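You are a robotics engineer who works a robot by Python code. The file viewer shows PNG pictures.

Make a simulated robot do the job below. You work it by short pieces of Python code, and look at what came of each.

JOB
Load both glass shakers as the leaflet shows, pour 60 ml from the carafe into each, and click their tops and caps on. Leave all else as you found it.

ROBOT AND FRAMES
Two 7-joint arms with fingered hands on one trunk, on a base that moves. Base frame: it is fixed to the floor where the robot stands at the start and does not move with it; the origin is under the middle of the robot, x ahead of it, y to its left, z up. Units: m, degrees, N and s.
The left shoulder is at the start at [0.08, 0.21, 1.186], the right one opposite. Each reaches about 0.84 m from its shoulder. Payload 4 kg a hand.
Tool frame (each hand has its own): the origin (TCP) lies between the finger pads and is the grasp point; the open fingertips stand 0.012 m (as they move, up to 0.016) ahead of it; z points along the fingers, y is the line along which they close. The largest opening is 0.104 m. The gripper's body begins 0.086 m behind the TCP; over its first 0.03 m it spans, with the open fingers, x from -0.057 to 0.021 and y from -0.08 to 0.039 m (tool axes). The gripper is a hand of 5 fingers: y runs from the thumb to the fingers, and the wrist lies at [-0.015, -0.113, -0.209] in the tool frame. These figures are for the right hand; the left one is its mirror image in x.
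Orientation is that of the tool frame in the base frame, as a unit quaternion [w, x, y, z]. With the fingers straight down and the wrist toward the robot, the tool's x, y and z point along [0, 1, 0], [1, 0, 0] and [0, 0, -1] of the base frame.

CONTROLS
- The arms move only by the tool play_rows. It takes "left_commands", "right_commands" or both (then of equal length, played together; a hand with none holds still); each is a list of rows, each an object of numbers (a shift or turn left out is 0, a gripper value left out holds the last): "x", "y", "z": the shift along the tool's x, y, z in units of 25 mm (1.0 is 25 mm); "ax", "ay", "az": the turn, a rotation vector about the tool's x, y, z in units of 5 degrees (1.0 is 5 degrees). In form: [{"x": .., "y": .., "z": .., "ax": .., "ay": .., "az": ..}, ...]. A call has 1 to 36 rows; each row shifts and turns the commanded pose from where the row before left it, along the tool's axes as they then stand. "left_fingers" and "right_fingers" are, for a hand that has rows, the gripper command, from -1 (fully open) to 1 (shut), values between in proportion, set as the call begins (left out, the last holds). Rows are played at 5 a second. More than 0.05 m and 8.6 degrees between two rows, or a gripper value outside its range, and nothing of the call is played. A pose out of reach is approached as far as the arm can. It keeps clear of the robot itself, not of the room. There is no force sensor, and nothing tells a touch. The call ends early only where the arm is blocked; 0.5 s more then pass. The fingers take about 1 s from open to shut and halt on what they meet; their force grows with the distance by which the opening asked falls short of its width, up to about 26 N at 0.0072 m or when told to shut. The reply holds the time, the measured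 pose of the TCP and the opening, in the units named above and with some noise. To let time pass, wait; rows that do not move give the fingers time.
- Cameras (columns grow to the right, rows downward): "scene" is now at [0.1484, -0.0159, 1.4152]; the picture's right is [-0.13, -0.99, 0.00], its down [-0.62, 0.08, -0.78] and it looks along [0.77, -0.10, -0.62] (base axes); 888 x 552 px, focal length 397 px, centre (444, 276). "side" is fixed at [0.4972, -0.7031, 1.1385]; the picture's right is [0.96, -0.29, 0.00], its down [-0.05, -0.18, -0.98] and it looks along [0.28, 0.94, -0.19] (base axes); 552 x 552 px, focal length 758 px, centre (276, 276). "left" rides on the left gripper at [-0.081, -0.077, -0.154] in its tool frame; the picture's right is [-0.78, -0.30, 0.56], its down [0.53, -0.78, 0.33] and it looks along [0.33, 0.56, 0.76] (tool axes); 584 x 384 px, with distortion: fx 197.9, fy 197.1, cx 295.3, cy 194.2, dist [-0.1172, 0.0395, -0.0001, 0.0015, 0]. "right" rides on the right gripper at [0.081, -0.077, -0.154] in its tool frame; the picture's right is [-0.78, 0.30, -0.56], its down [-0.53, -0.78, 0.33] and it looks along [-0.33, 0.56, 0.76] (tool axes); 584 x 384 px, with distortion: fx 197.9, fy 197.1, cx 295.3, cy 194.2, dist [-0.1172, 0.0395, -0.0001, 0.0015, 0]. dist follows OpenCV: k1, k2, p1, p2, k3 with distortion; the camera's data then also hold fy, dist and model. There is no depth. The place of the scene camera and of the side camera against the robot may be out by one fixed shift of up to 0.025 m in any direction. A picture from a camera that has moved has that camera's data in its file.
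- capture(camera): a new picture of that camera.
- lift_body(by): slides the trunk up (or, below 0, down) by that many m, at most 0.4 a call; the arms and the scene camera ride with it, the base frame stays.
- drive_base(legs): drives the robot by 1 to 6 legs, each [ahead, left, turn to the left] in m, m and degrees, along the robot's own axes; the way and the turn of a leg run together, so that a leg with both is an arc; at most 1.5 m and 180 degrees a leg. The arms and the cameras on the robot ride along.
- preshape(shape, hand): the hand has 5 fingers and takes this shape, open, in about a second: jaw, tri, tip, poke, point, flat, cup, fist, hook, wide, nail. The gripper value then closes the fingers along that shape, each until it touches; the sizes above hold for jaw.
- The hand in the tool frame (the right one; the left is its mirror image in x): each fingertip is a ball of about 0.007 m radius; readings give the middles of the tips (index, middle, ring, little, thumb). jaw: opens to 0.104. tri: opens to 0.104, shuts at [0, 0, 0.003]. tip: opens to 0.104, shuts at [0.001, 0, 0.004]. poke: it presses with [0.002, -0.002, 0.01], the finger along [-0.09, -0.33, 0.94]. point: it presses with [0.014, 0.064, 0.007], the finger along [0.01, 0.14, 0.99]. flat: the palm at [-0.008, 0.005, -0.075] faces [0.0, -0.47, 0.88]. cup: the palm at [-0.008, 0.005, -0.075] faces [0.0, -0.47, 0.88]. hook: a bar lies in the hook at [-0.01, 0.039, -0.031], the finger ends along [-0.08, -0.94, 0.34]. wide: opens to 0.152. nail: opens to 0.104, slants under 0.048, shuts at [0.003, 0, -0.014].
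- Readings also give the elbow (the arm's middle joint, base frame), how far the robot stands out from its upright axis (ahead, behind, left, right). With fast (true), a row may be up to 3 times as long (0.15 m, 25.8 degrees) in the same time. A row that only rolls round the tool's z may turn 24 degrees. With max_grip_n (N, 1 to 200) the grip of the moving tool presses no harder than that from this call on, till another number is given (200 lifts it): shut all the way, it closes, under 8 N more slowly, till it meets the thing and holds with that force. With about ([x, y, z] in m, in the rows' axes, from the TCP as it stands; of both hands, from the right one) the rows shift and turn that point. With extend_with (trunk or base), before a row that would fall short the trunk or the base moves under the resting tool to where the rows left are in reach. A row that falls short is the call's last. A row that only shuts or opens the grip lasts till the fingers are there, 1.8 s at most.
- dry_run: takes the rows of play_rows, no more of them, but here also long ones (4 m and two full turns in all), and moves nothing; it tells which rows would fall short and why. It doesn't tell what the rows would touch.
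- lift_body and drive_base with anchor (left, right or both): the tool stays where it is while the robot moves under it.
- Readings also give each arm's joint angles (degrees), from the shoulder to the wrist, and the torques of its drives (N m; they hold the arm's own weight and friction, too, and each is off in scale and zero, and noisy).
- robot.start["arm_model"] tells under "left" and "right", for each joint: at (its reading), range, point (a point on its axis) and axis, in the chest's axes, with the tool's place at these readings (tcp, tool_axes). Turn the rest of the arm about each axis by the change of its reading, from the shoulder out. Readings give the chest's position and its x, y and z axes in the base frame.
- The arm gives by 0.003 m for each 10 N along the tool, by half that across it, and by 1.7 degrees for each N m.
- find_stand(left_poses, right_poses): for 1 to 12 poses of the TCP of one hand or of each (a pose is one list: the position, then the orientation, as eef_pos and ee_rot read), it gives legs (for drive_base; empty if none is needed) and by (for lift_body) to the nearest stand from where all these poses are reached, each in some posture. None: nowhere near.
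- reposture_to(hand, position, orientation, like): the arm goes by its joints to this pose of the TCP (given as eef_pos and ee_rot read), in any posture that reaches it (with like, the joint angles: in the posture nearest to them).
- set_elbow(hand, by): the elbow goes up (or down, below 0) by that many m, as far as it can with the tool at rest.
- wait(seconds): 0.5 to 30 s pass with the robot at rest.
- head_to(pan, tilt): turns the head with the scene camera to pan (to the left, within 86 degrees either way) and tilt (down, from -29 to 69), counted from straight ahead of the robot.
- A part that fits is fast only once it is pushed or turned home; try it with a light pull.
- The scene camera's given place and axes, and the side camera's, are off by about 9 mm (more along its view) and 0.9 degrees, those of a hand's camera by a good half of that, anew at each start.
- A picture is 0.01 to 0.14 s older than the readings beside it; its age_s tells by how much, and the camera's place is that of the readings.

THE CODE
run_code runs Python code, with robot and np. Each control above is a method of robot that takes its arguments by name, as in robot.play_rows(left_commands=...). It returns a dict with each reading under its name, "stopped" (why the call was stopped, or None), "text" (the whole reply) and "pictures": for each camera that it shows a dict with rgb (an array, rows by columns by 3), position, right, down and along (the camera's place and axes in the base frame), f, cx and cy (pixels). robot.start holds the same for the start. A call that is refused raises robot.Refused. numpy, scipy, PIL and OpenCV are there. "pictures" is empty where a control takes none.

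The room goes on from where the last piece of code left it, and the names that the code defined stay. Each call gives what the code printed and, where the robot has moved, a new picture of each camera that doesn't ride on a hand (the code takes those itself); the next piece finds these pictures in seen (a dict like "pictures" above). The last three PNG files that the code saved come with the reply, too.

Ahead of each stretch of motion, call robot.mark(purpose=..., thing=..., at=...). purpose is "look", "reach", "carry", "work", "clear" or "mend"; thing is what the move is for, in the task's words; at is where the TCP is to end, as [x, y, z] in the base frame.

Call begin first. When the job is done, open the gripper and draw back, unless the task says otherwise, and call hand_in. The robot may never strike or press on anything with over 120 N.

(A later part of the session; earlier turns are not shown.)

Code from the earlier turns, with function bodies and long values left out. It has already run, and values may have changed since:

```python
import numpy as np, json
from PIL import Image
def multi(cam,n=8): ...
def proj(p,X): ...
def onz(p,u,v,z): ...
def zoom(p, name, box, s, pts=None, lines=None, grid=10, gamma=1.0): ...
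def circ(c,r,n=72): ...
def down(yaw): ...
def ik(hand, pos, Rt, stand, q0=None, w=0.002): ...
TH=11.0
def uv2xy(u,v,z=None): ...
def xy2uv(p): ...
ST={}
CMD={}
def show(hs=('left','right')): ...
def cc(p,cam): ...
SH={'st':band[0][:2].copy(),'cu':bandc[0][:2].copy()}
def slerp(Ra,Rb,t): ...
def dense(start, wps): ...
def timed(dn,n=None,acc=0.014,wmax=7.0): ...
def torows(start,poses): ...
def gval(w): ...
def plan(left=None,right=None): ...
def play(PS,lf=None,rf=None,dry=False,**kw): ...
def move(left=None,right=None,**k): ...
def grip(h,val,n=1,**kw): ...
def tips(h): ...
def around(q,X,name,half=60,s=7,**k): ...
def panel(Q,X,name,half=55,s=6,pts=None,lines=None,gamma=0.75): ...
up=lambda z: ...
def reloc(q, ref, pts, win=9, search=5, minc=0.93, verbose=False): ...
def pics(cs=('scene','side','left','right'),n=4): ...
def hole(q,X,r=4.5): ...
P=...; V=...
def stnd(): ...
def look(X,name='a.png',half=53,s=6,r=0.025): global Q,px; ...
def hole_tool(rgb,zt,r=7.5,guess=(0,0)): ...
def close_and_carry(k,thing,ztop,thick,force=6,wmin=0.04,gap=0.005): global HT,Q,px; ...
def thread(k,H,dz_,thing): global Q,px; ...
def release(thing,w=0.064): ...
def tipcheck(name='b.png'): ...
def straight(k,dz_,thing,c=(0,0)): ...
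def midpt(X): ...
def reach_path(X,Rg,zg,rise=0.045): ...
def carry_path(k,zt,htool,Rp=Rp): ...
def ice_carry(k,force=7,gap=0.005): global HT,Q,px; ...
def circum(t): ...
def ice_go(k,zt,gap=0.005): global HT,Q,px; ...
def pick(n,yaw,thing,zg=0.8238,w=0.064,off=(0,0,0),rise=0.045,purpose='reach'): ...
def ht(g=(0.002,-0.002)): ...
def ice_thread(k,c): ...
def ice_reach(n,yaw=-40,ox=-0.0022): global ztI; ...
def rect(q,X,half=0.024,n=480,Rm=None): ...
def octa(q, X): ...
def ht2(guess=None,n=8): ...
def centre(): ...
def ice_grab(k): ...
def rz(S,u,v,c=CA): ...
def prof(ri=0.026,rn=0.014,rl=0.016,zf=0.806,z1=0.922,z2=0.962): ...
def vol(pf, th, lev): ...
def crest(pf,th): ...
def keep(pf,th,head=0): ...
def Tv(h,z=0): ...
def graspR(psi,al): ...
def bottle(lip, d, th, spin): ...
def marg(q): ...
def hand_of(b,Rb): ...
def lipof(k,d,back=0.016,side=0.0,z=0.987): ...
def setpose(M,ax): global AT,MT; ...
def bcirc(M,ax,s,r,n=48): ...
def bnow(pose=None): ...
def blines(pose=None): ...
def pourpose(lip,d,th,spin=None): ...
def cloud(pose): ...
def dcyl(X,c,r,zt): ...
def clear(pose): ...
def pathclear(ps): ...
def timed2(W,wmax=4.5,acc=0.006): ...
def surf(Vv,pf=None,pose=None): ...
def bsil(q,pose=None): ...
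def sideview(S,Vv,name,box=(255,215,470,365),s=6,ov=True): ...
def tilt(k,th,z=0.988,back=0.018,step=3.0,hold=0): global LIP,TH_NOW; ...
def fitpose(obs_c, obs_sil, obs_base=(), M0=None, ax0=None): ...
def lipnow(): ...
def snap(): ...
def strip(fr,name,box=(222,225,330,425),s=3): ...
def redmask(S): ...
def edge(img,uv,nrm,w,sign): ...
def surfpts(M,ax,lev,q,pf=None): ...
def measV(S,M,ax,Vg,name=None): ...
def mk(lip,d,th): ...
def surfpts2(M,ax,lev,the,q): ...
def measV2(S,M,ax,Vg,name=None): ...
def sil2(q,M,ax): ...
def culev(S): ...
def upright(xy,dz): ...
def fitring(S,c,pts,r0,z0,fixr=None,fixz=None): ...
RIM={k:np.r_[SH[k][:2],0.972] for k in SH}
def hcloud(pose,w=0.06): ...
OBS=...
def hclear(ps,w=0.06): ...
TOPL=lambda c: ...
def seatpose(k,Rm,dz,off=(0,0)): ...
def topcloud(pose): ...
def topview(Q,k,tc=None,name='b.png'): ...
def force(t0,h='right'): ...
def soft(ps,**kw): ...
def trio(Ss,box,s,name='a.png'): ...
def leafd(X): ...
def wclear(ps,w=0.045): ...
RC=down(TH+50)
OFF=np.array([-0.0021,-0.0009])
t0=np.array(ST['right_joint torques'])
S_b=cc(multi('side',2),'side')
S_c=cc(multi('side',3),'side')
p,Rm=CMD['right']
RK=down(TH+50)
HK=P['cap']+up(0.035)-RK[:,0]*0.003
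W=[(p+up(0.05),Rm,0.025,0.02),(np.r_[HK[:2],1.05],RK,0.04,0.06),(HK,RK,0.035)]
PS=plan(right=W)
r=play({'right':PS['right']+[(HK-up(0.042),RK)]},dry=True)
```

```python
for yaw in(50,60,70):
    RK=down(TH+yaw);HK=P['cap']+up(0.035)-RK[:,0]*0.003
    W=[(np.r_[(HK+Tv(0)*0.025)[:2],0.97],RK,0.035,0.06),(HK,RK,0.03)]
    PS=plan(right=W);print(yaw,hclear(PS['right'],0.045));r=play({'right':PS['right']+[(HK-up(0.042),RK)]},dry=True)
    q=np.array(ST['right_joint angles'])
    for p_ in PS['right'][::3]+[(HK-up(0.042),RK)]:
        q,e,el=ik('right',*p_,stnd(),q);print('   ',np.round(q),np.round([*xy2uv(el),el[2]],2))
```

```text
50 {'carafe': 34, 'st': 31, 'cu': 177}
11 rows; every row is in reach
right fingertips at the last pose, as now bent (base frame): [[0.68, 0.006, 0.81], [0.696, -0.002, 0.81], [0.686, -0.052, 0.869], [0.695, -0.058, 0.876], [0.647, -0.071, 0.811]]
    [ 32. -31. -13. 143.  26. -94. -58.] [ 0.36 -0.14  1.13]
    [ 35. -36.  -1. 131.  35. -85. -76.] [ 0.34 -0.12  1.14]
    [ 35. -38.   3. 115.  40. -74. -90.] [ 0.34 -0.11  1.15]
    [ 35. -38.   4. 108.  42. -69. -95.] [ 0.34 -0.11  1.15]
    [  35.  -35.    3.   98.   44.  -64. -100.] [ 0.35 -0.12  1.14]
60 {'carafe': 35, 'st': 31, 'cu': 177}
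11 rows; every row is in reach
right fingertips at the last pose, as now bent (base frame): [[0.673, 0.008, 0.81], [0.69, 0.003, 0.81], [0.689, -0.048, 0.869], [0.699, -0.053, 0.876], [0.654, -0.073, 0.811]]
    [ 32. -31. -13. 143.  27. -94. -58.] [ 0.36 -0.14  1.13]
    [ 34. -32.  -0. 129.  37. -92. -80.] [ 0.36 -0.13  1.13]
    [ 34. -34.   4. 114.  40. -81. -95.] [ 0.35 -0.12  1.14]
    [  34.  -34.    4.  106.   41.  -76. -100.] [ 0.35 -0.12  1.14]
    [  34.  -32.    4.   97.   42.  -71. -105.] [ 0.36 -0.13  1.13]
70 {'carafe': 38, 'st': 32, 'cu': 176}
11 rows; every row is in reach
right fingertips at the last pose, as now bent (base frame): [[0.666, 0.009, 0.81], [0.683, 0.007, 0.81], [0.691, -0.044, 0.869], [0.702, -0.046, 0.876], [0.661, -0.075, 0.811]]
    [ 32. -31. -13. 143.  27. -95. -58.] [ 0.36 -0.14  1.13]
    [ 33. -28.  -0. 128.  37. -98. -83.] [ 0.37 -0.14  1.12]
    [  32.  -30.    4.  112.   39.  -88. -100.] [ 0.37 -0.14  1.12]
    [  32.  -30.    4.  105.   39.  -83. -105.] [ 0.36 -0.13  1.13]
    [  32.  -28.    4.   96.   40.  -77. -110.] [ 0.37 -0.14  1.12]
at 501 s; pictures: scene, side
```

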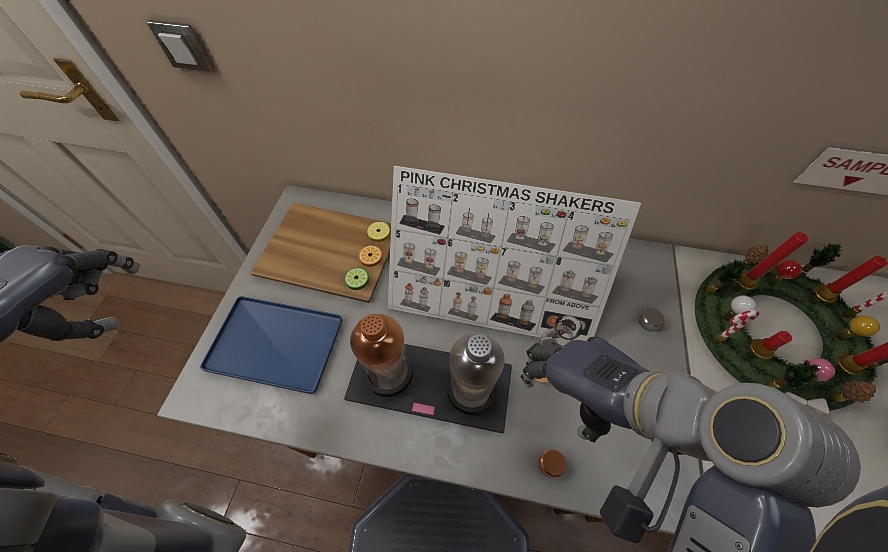

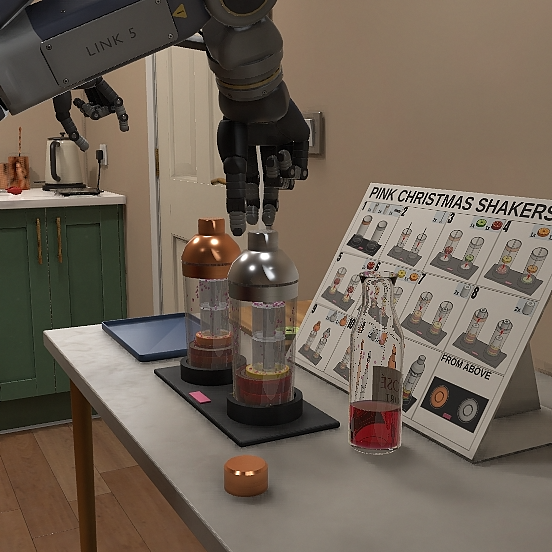

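```python
RK=down(TH+50);HK=P['cap']+up(0.035)-RK[:,0]*0.003
move(right=[(np.r_[(HK+Tv(0)*0.025)[:2],0.97],RK,0.035,0.06),(HK,RK,0.03)]);show(['right'])
Q=pics(('scene','side','right'),8);V['cap_h']=Q
CAPL=lambda c:[circ(c,0.0195),circ(c-up(0.0235),0.0215)]
px=panel(Q,P['cap']-up(0.005),'b.png',half=44,s=7.5,pts=np.vstack([l[::2] for l in CAPL(P['cap'])]),gamma=.7)
```

```text
right pos [ 0.6669 -0.0328  0.8557] uv [ 0.6484 -0.1594] err mm [-0.4  0.8 -2.3] deg [-0.28 -0.16 -0.32] w 0.0697 
   q [20.4, -39.3, 8.7, 107.9, 45.8, -61.6, -87.8] elbow [ 0.316 -0.155] 1.1531
t 506.8 base [0.403, 0.0719, 19.4] chest [0.4022, 0.0729, 1.3742]
b.png {'scene': (509, 418), 'side': (201, 424), 'right': (227, 192)} scale 7.5 tile 660
at 509 s; pictures: scene, side, b.png
```

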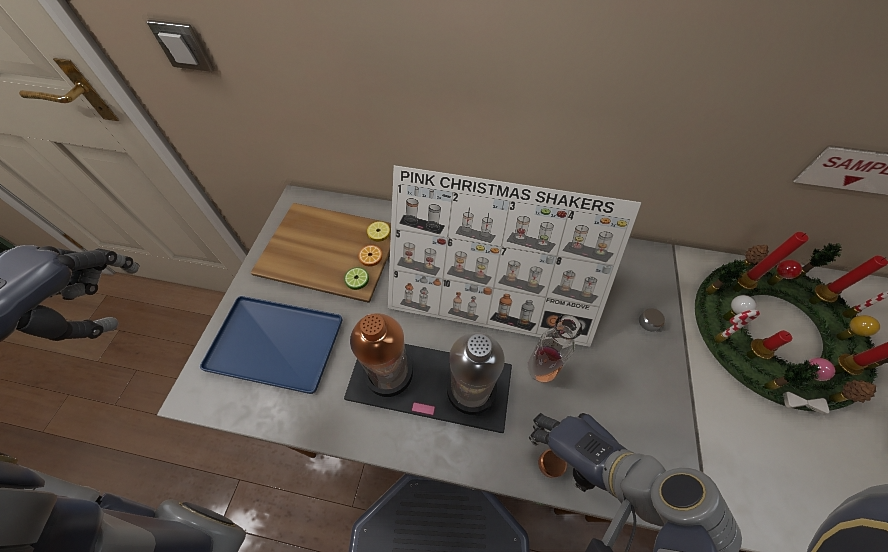

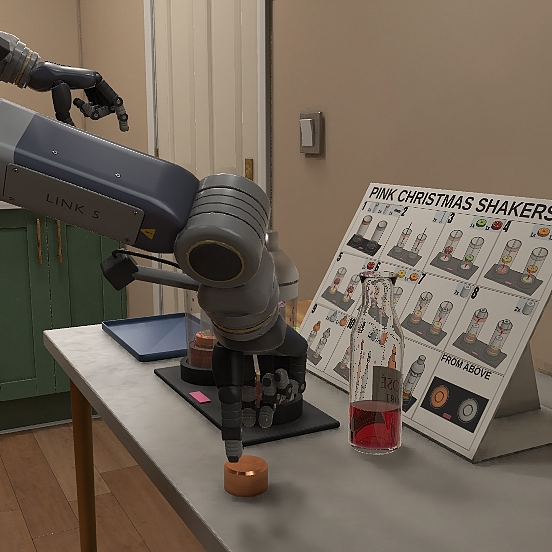

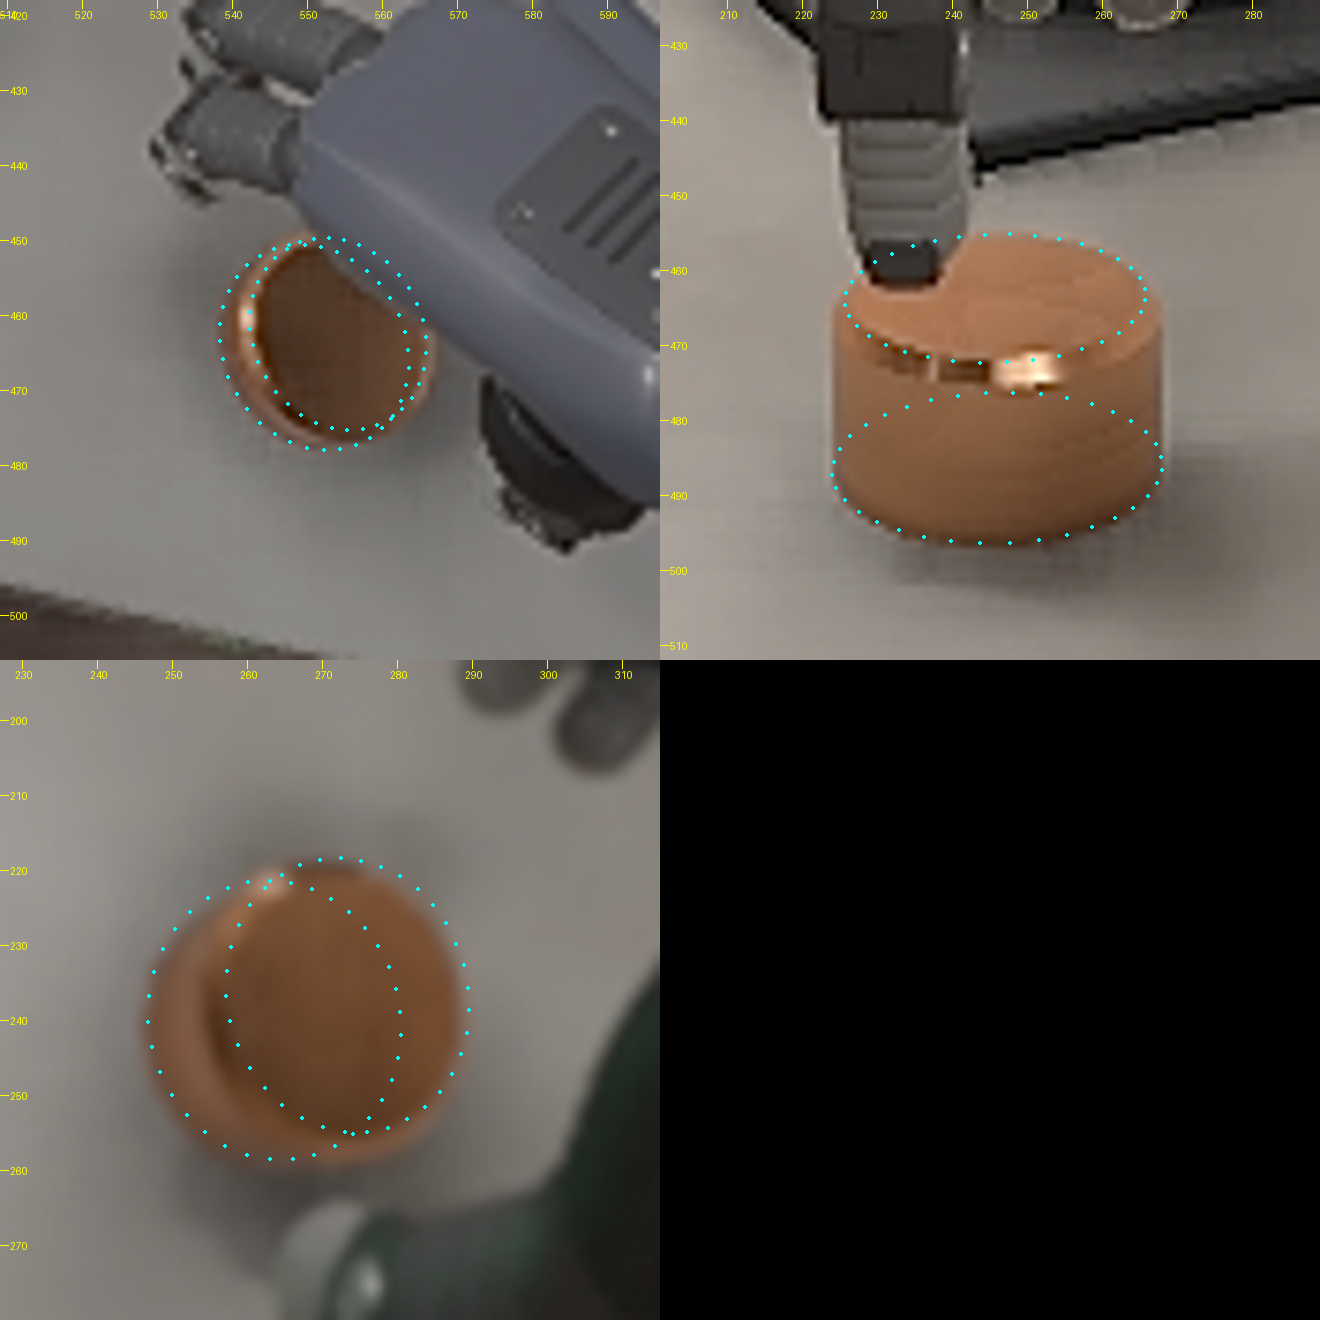

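```python
G=np.r_[(HK-RK[:,1]*0.001)[:2],0.817]
move(right=[(G,RK,0.015)])
grip('right',1.0,max_grip_n=200);show(['right']);print(ST['right_fingertips'])
Q=pics(('scene','side','right'),6);V['cap_g']=Q
px=panel(Q,P['cap']-up(0.005),'b.png',half=44,s=7.5,pts=np.vstack([l[::2] for l in CAPL(P['cap'])]),gamma=.7)
CTt=RK.T@(P['cap']-G);print(CTt)
# necks
Qn=V['cap_h'];C=Qn['scene']
zoom(C,'a.png',(345,305,515,395),7.5,gamma=.7,pts=proj(C,np.vstack([circ(RIM[k]+up(0.0552),0.018)[::3] for k in SH]+[circ(RIM[k],0.042)[::2] for k in SH])))
```

```text
right pos [ 0.6679 -0.0335  0.8151] uv [ 0.6492 -0.1603] err mm [ 1.1  1.  -1.9] deg [-0.28 -0.16 -0.32] w 0.036 
   q [20.8, -36.3, 8.4, 98.6, 48.0, -57.4, -93.4] elbow [ 0.328 -0.159] 1.1462
t 515.7 base [0.403, 0.0719, 19.4] chest [0.4024, 0.0729, 1.3741]
[[0.0094, 0.0213, 0.0047], [-0.0097, 0.0236, 0.0039], [-0.0256, -0.0064, -0.0558], [-0.0365, -0.0083, -0.0613], [-0.0004, -0.0302, 0.0031]]
b.png {'scene': (509, 418), 'side': (201, 424), 'right': (250, 183)} scale 7.5 tile 660
[ 0.003  0.001 -0.006]
at 518 s; pictures: scene, side, b.png, a.png
```

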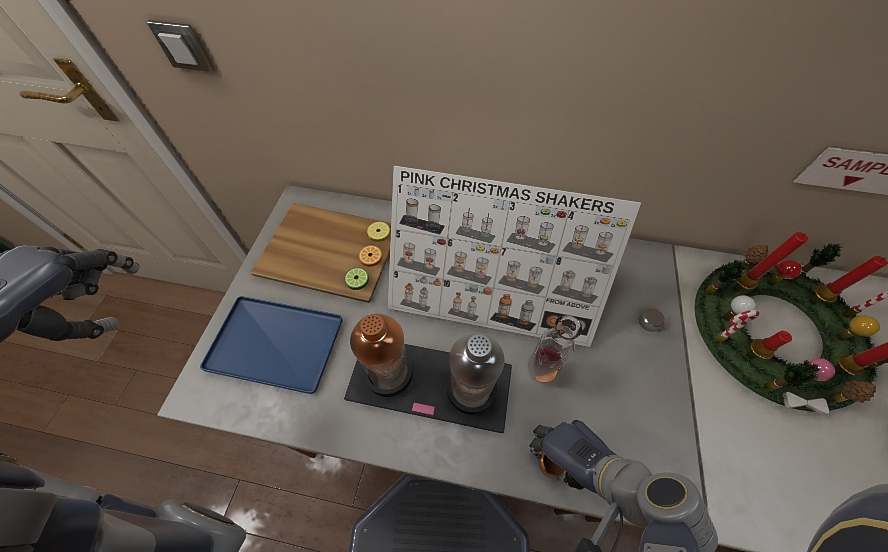

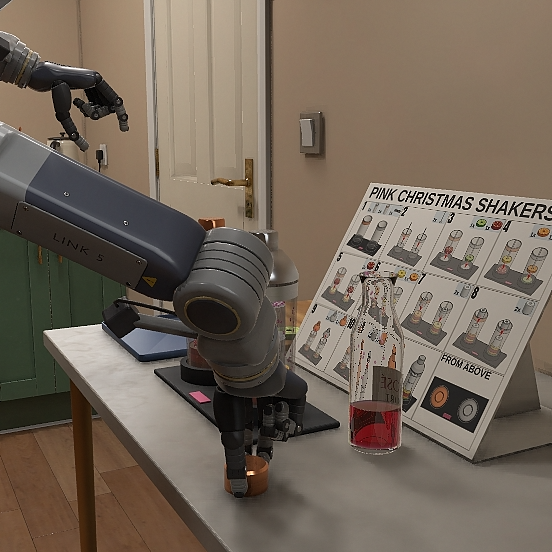

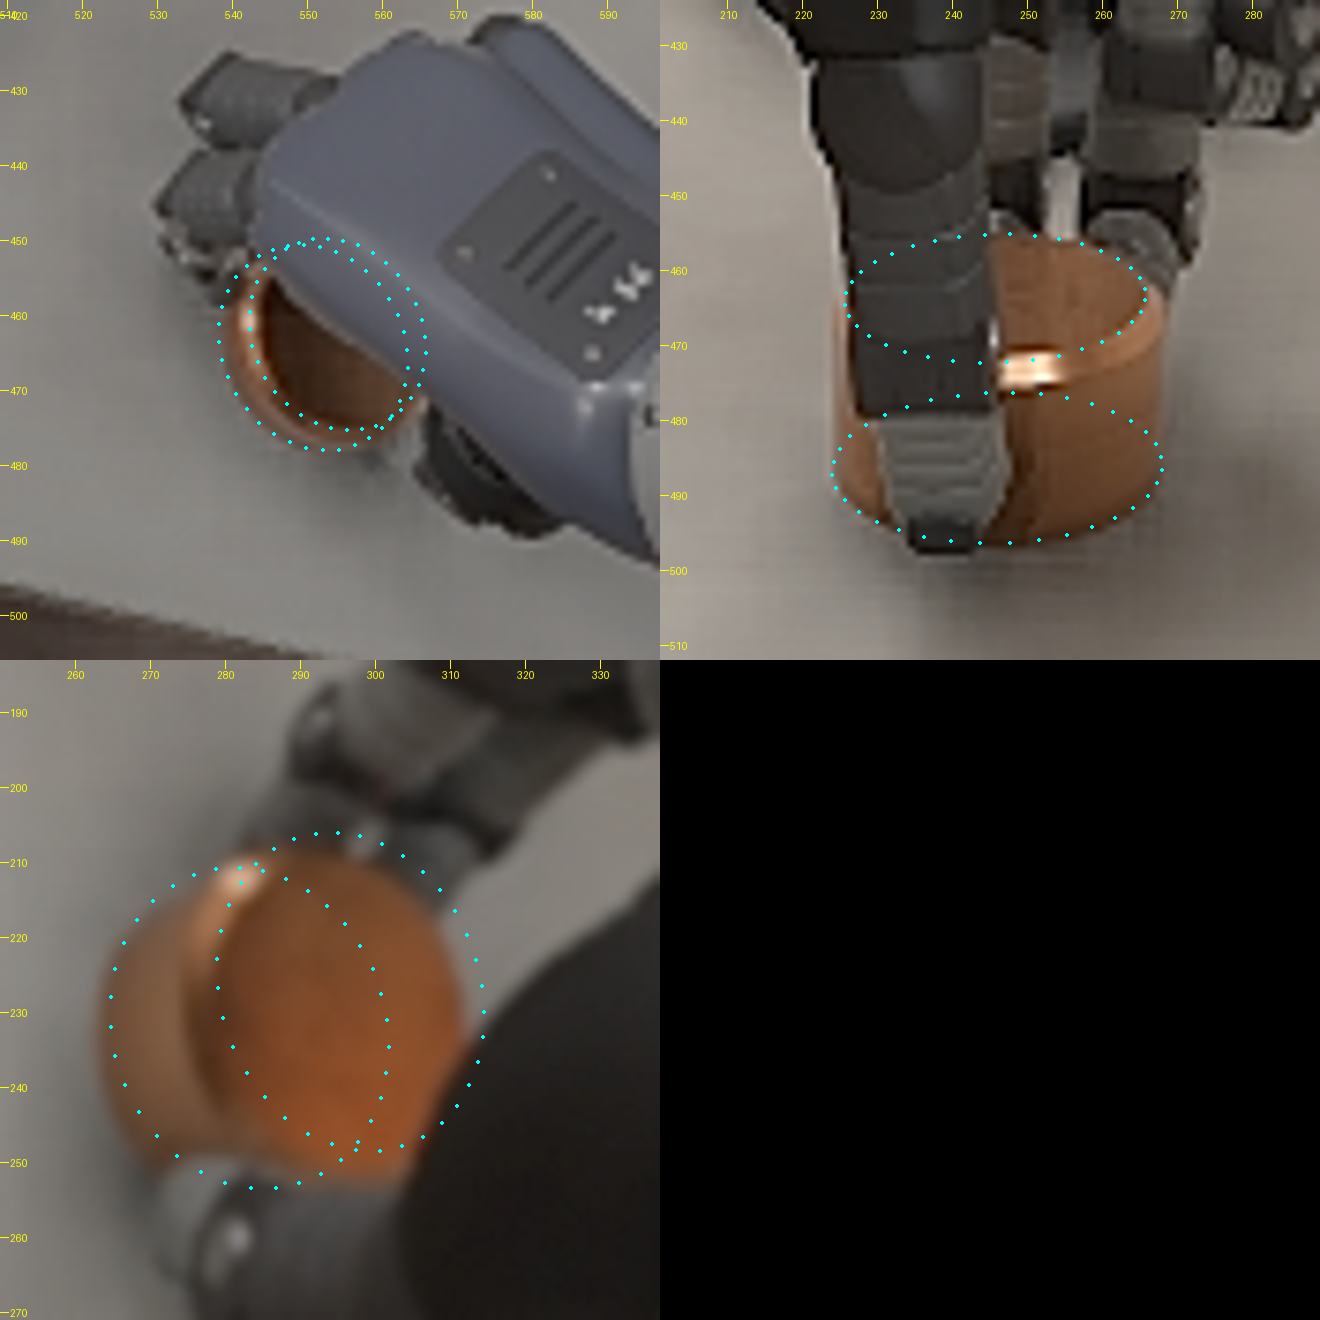

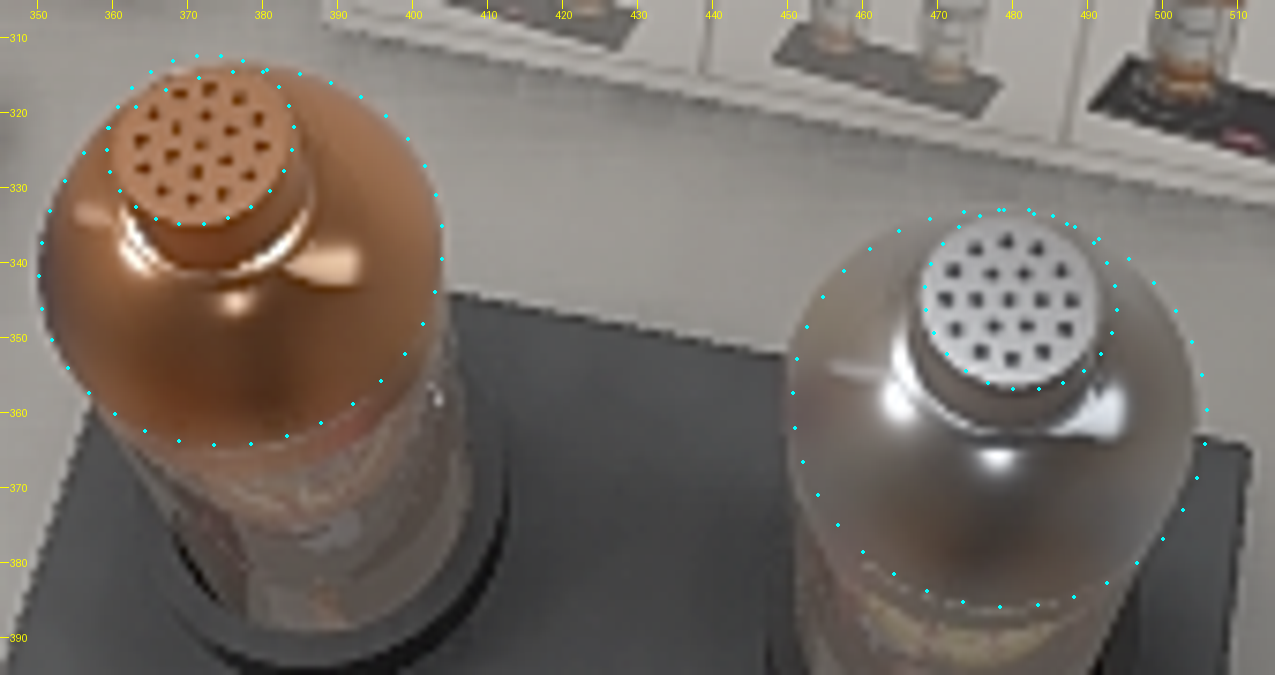

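```python
Sn=cc(seen['side'],'side') if False else None
NK={}
NK['cu']=onz(C,371.8,324.2,1.0265);NK['st']=onz(C,479.6,345.0,1.0265)
print({k:np.round((NK[k]-RIM[k])*1000,1) for k in NK})
def cappose(k,Rm,dz,off=(0,0)):
    # dz: height of the cap's lower edge over the neck's top
    return NK[k]+[off[0],off[1],0.0235+dz]-Rm@CTt,Rm
NK['cu'][:2]=(NK['cu'][:2]+RIM['cu'][:2])/2
RC=down(TH+58)
W=[(G+up(0.08)+Tv(0)*0.02,RK,0.03,0.04),(uv2xy(0.725,-0.165,1.03),down(TH+56),0.035,0.05),(uv2xy(0.775,-0.07,1.078),RC,0.035,0.05),(cappose('cu',RC,0.035)[0],RC,0.035,0.02),(*cappose('cu',RC,0.006),0.012)]
PS=plan(right=W)
def capcloud(pose):return circ(pose[0]+pose[1]@CTt-up(0.0235),0.0215)
print(hclear(PS['right'][:-5],0.033),{k:round(min(dcyl(capcloud(p_),*OBS[k]) for p_ in PS['right'])*1000) for k in('carafe','st')})
q=np.array(ST['right_joint angles']);o=[]
for p_ in PS['right']:
    q,e,el=ik('right',*p_,stnd(),q);o.append((int(q[3]),int(q[5])))
print(o)
r=play(PS,dry=True)
```

```text
{'cu': array([-0.7, -0.4, 54.5]), 'st': array([-0.9,  2. , 54.5])}
{'carafe': 16, 'st': 22, 'cu': 37} {'carafe': 48, 'st': 25}
[(100, -58), (104, -61), (110, -65), (115, -70), (120, -77), (124, -84), (127, -93), (129, -99), (130, -102), (129, -102), (128, -102), (126, -100), (124, -97), (122, -95), (118, -94), (114, -92), (110, -91), (106, -88), (105, -85), (105, -84)]
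20 rows; every row is in reach
right fingertips at the last pose, as now bent (base frame): [[0.705, 0.318, 1.043], [0.722, 0.312, 1.043], [0.727, 0.28, 1.113], [0.738, 0.276, 1.118], [0.695, 0.269, 1.044]]
at 521 s; pictures: scene, side
```

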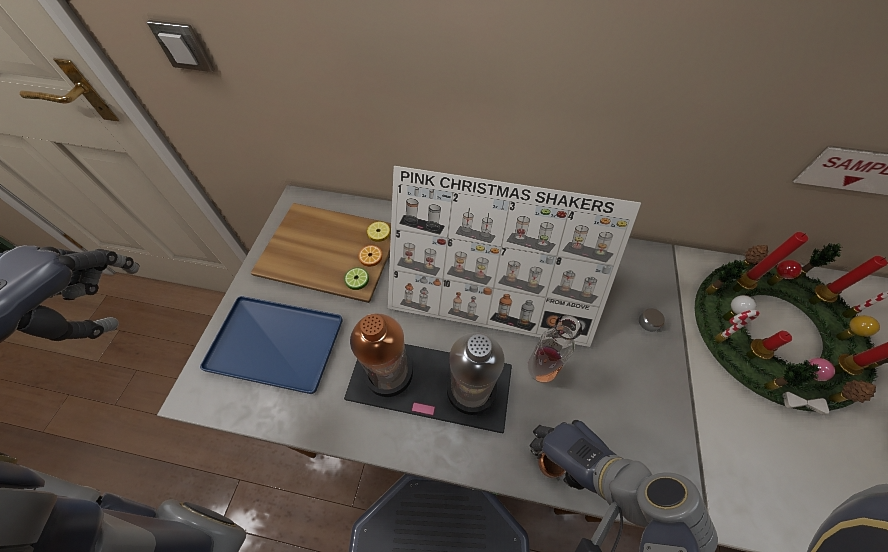

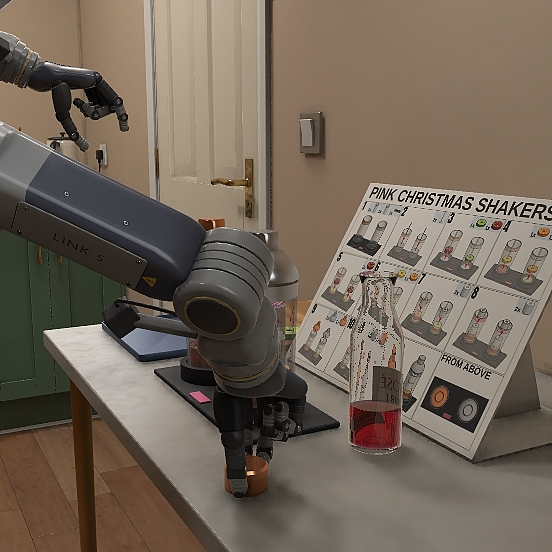

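```python
W[1]=(uv2xy(0.715,-0.168,1.035),down(TH+56),0.035,0.05)
robot.mark(purpose='carry',thing='copper cap',at=cappose('cu',RC,-0.02)[0].tolist())
move(right=W);show(['right'])
def capview(Q,k,cc_=None,name='b.png'):
    c=CMD['right'][0]+CMD['right'][1]@CTt if cc_ is None else cc_
    ims=[]
    for cam,half,s in(('scene',30,11),('side',30,11),('right',47,7)):
        q=Q[cam];m=proj(q,NK[k]+up(0.002))[0].astype(int)
        ims.append(zoom(q,None,(m[0]-half,m[1]-half,m[0]+half,m[1]+half),s,gamma=.7,pts=proj(q,np.vstack([circ(c-up(0.0235),0.0215)[::2],circ(c,0.0195)[::3],circ(NK[k]-up(0.0205),0.018)[::3],circ(NK[k]-up(0.0548),0.042)[::2]]))))
    o=Image.new('RGB',(1320,1320))
    for i,im in enumerate(ims):o.paste(im,((i%2)*660,(i//2)*660))
    o.save(name)
Q=pics(('scene','side','right'),8);V['ccap_h']=Q;capview(Q,'cu')
```

```text
right pos [0.7056 0.2929 1.0468] uv [0.7485 0.1529] err mm [ 1.4 -0.4 -3.2] deg [-0.43  0.2  -0.43] w 0.0309 
   q [-24.8, 18.0, -24.6, 105.4, 6.5, -85.1, 3.2] elbow [ 0.586 -0.167] 1.0812
t 526.7 base [0.403, 0.0719, 19.4] chest [0.403, 0.0732, 1.3746]
at 529 s; pictures: scene, side, b.png
```

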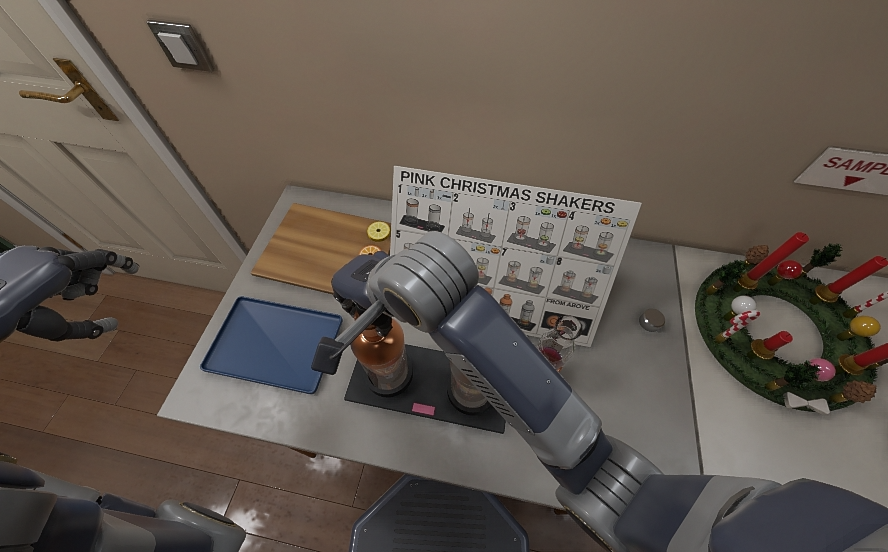

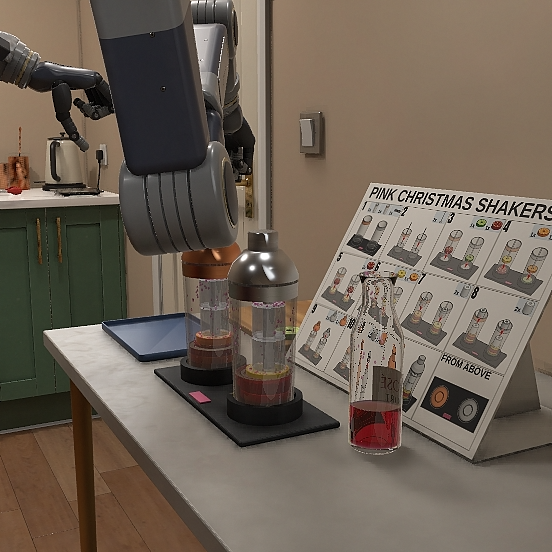

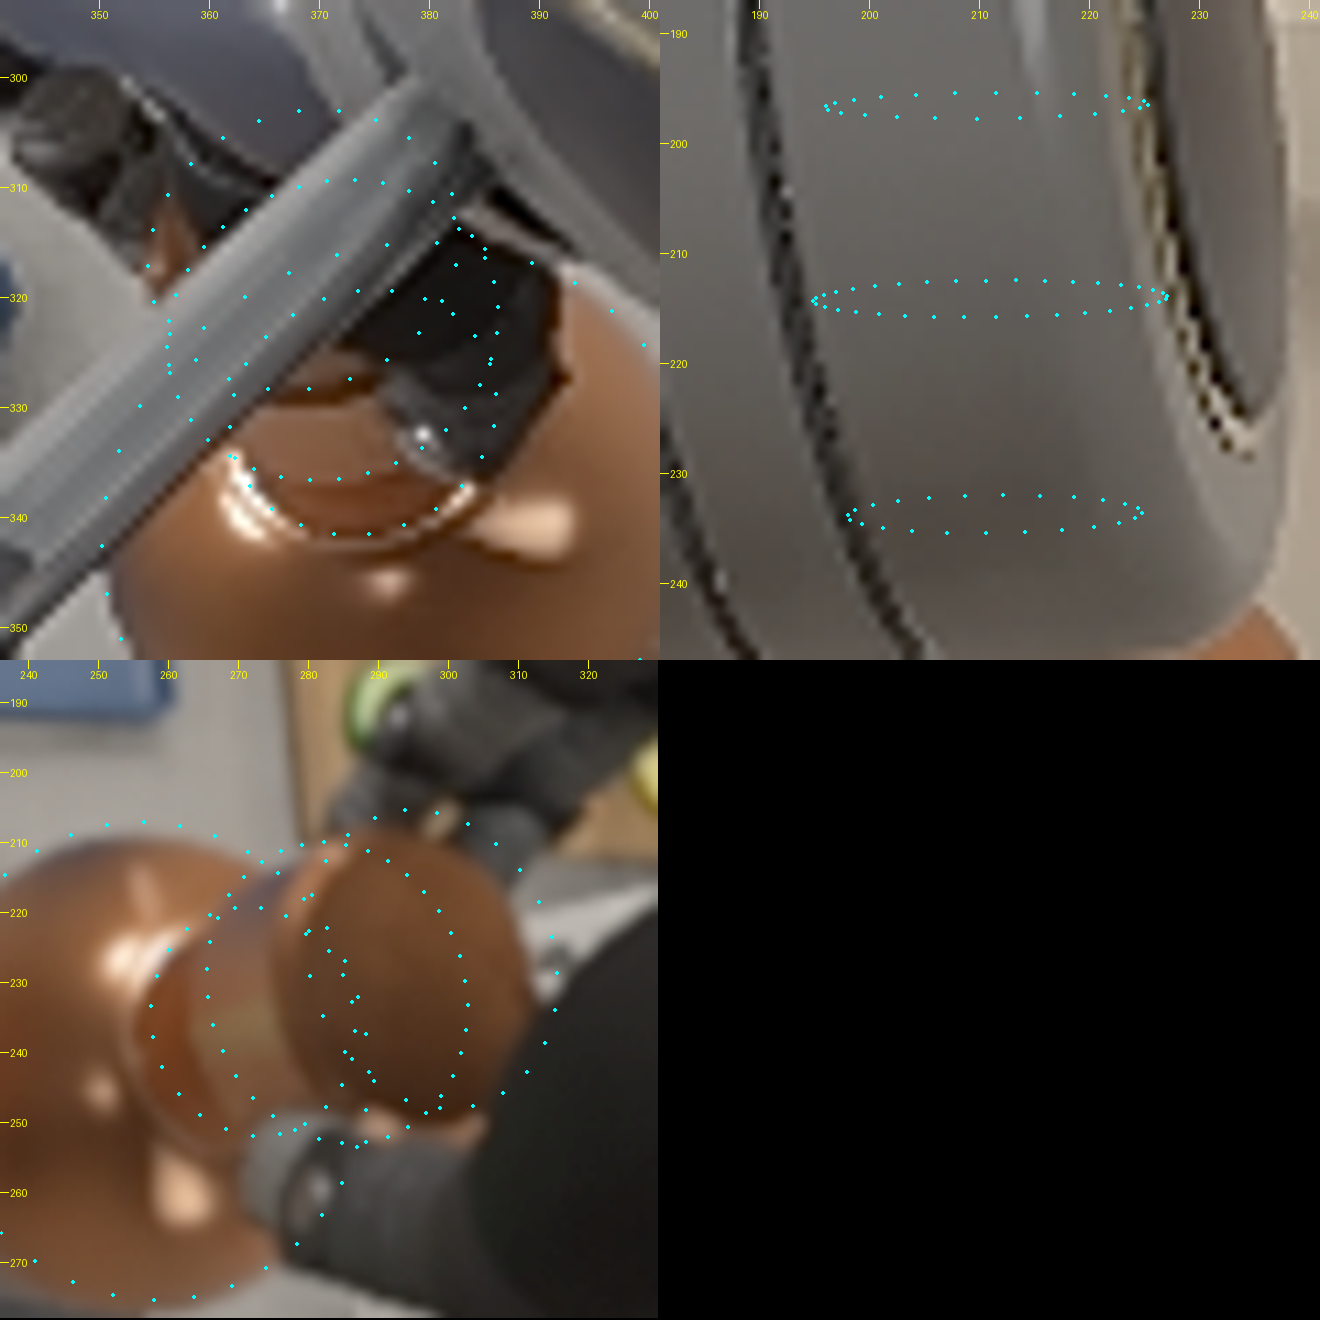

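```python
robot.mark(purpose='work',thing='click the copper cap on',at=cappose('cu',RC,-0.0205)[0].tolist())
t0=np.array(ST['right_joint torques'])
soft([cappose('cu',RC,z) for z in(0.003,0.0,-0.003,-0.006,-0.008)]);show(['right']);print('F',force(t0))
Q=pics(('scene','side','right'),4);capview(Q,'cu')
```

```text
right pos [0.706  0.2946 1.0323] uv [0.7492 0.1545] err mm [ 1.8  1.3 -3.7] deg [-0.54  0.22 -0.43] w 0.0309 
   q [-24.6, 16.5, -24.7, 104.0, 6.1, -82.3, 2.7] elbow [ 0.578 -0.172] 1.0817
t 530.6 base [0.403, 0.0719, 19.4] chest [0.4026, 0.0729, 1.3746]
F [ 3.5  2.  -1.2]
at 532 s; pictures: scene, side, b.png
```

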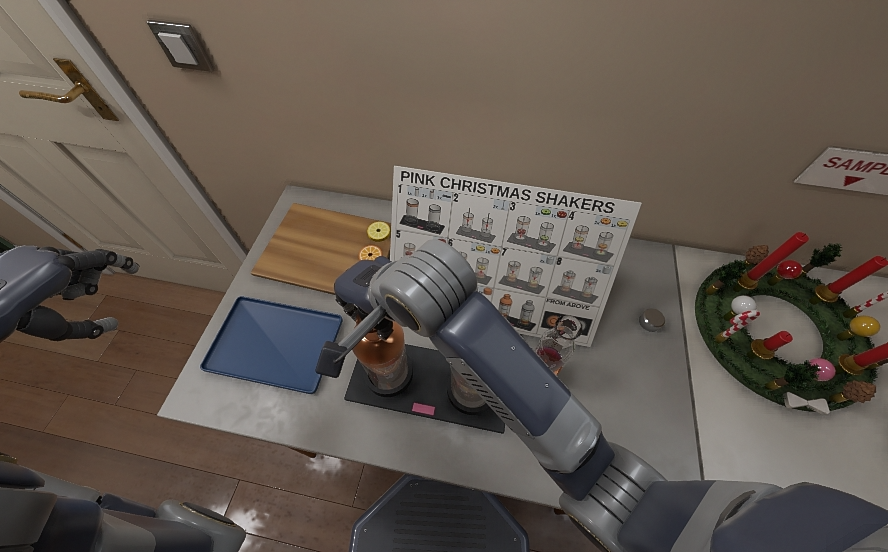

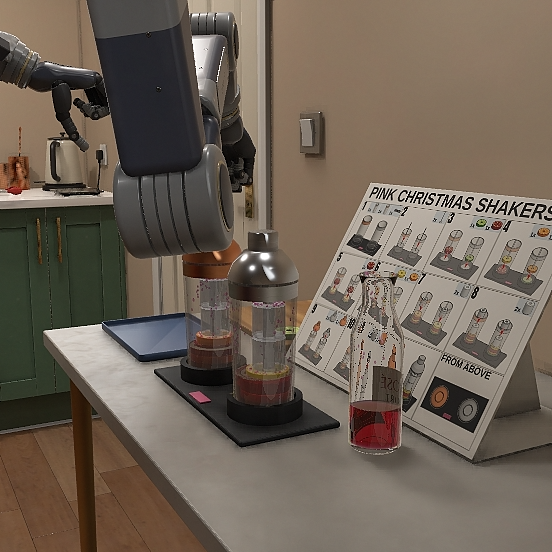

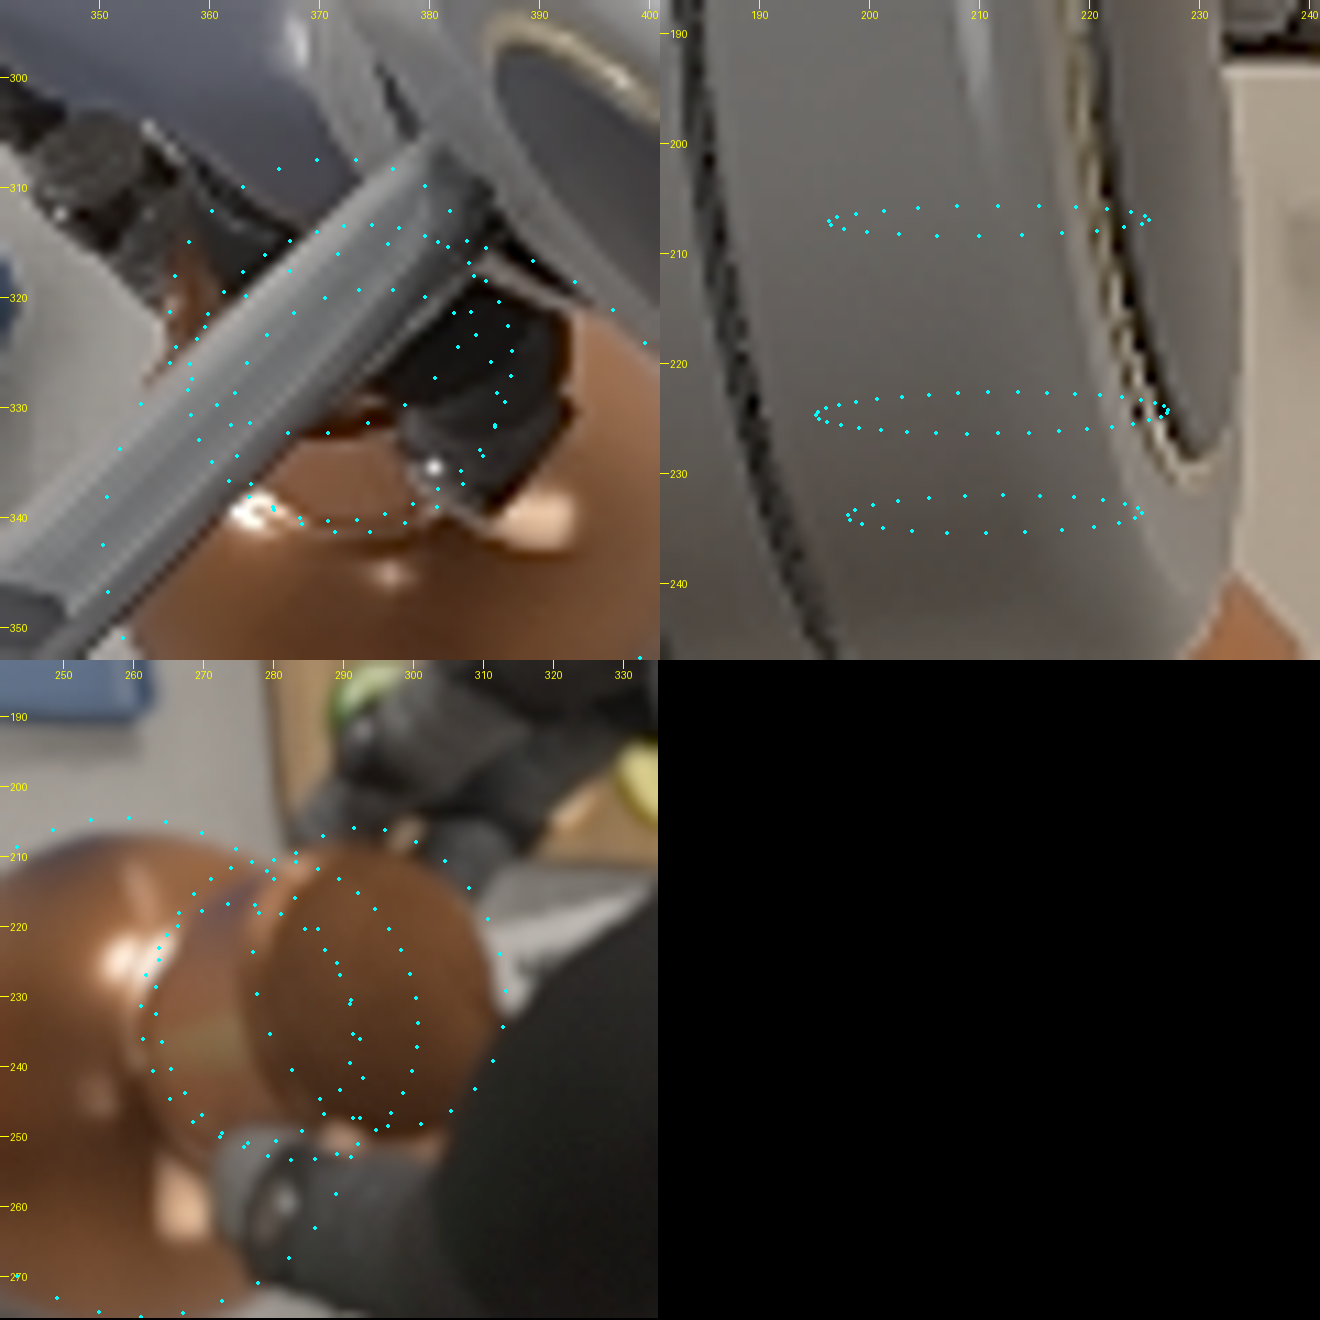

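```python
soft([cappose('cu',RC,z) for z in(-0.012,-0.016,-0.020,-0.024,-0.027,-0.027)]);show(['right']);print('F',force(t0),ST['right_fingertips'])
Qp=pics(('scene','side','right'),4);capview(Qp,'cu',NK['cu']+up(0.003))
```

```text
right pos [0.7031 0.2948 1.0203] uv [0.7464 0.1552] err mm [-1.1  1.5  3.3] deg [-0.11  0.02 -0.45] w 0.0309 
   q [-24.4, 14.7, -24.8, 103.0, 5.5, -79.4, 2.1] elbow [ 0.572 -0.178] 1.0805
t 536.5 base [0.403, 0.0719, 19.4] chest [0.4003, 0.0733, 1.374]
F [  2.5   2.7 -13.8] [[0.0088, 0.0225, 0.0035], [-0.0081, 0.0224, 0.0021], [-0.0248, -0.0047, -0.0662], [-0.0373, -0.0052, -0.0712], [-0.0008, -0.0267, 0.0039]]
at 538 s; pictures: scene, side, b.png
```

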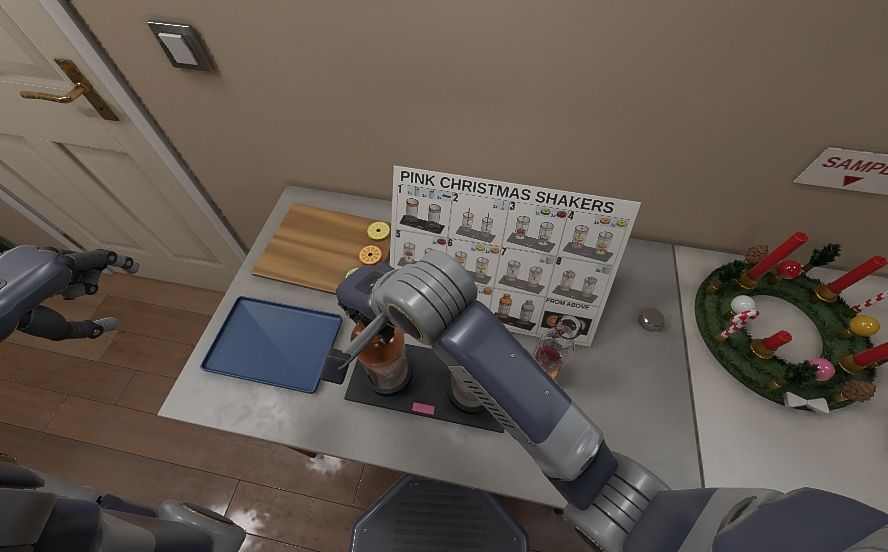

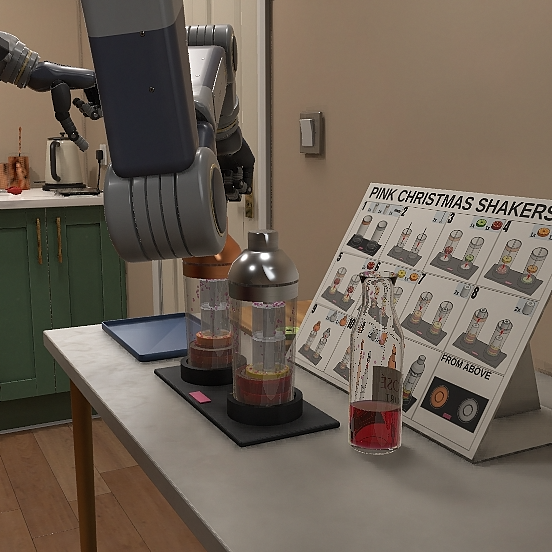

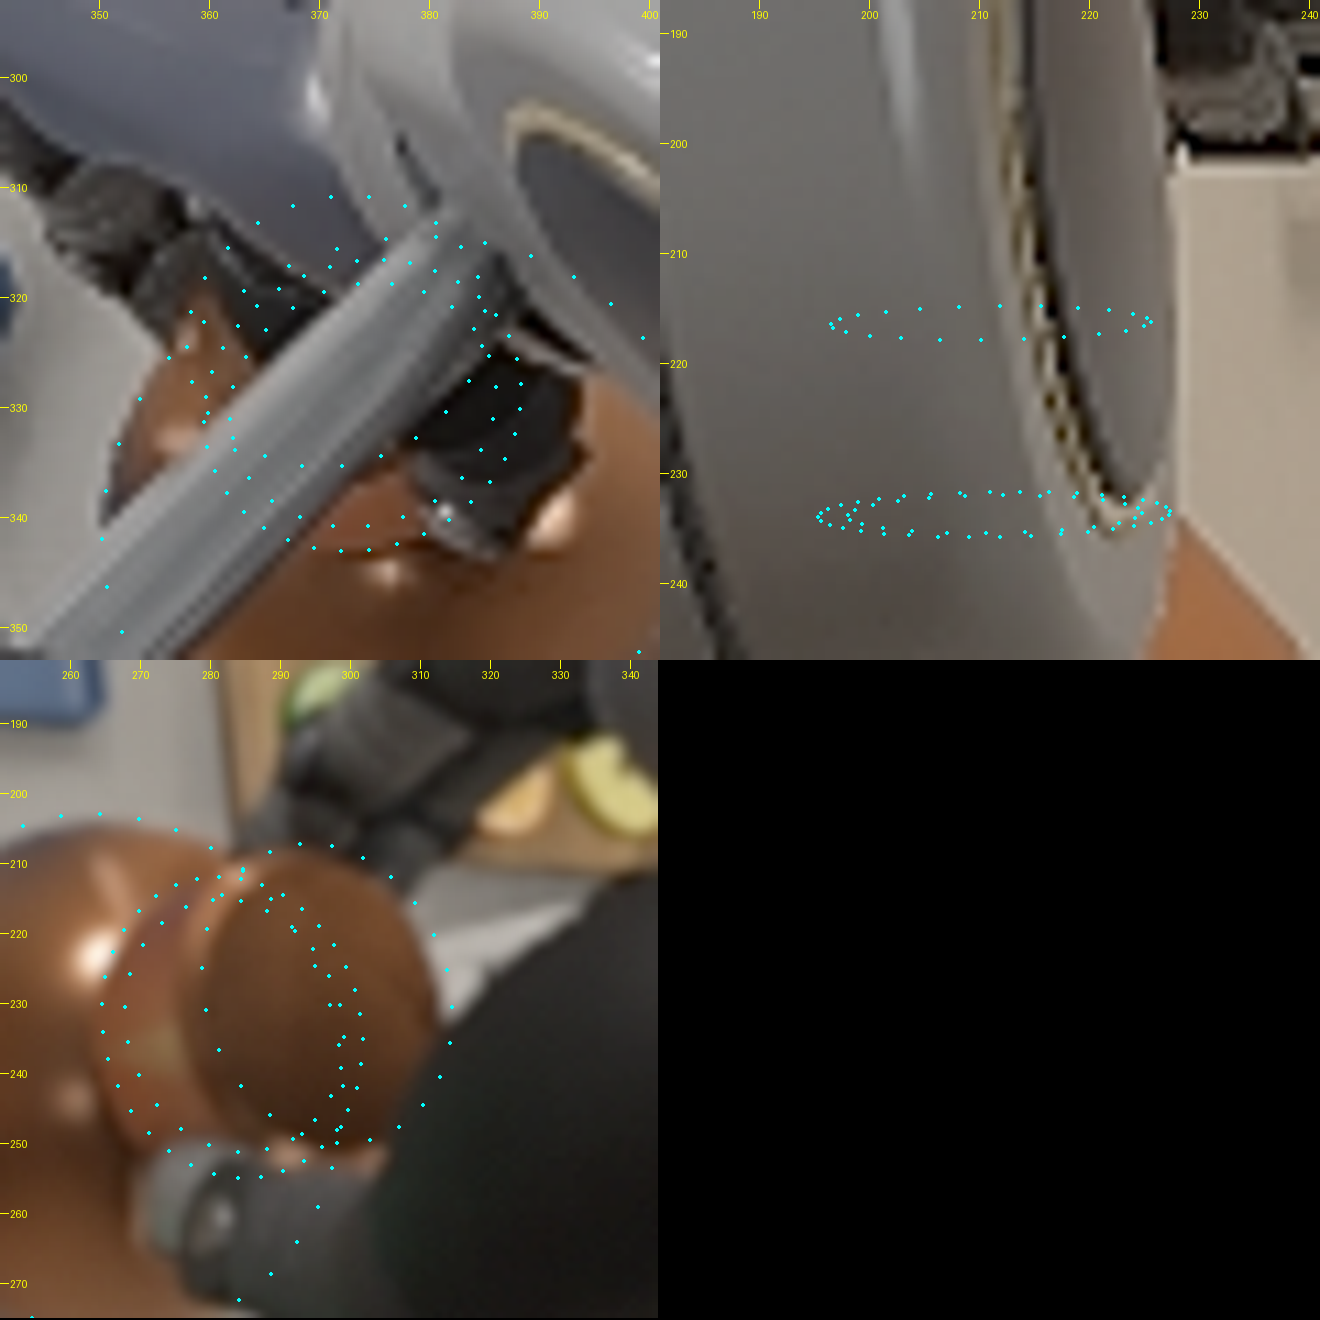

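```python
soft([cappose('cu',RC,z) for z in(-0.030,-0.0315,-0.0315)]);show(['right']);print('F',force(t0));S_b=cc(multi('side',2),'side')
soft([cappose('cu',RC,z) for z in(-0.026,-0.021,-0.017,-0.015,-0.0135)]);show(['right']);print('F',force(t0))
Q=pics(('side','right'),3);S_c=Q['side']
trio([S_b,S_c],(175,215,250,390),6)
trio([Qp['right'],Q['right']],(225,190,325,290),6.5,'b.png')
```

```text
right pos [0.705  0.2942 1.0196] uv [0.7482 0.1543] err mm [0.8 0.9 7.1] deg [ 0.43 -0.2  -0.2 ] w 0.0325 
   q [-24.2, 14.3, -24.9, 102.9, 5.4, -78.4, 1.8] elbow [ 0.57  -0.177] 1.0789
t 541.9 base [0.403, 0.0719, 19.4] chest [0.3999, 0.0729, 1.374]
F [  3.1   2.1 -18.4]
right pos [0.7051 0.2945 1.0268] uv [0.7483 0.1545] err mm [ 0.9  1.2 -3.7] deg [-0.2   0.15 -0.32] w 0.032 
   q [-24.5, 15.4, -24.8, 103.9, 5.7, -80.9, 2.3] elbow [ 0.575 -0.177] 1.0835
t 543.6 base [0.403, 0.0719, 19.4] chest [0.4022, 0.0747, 1.3743]
F [1.1 0.5 0.3]
at 544 s; pictures: scene, side, a.png, b.png
```

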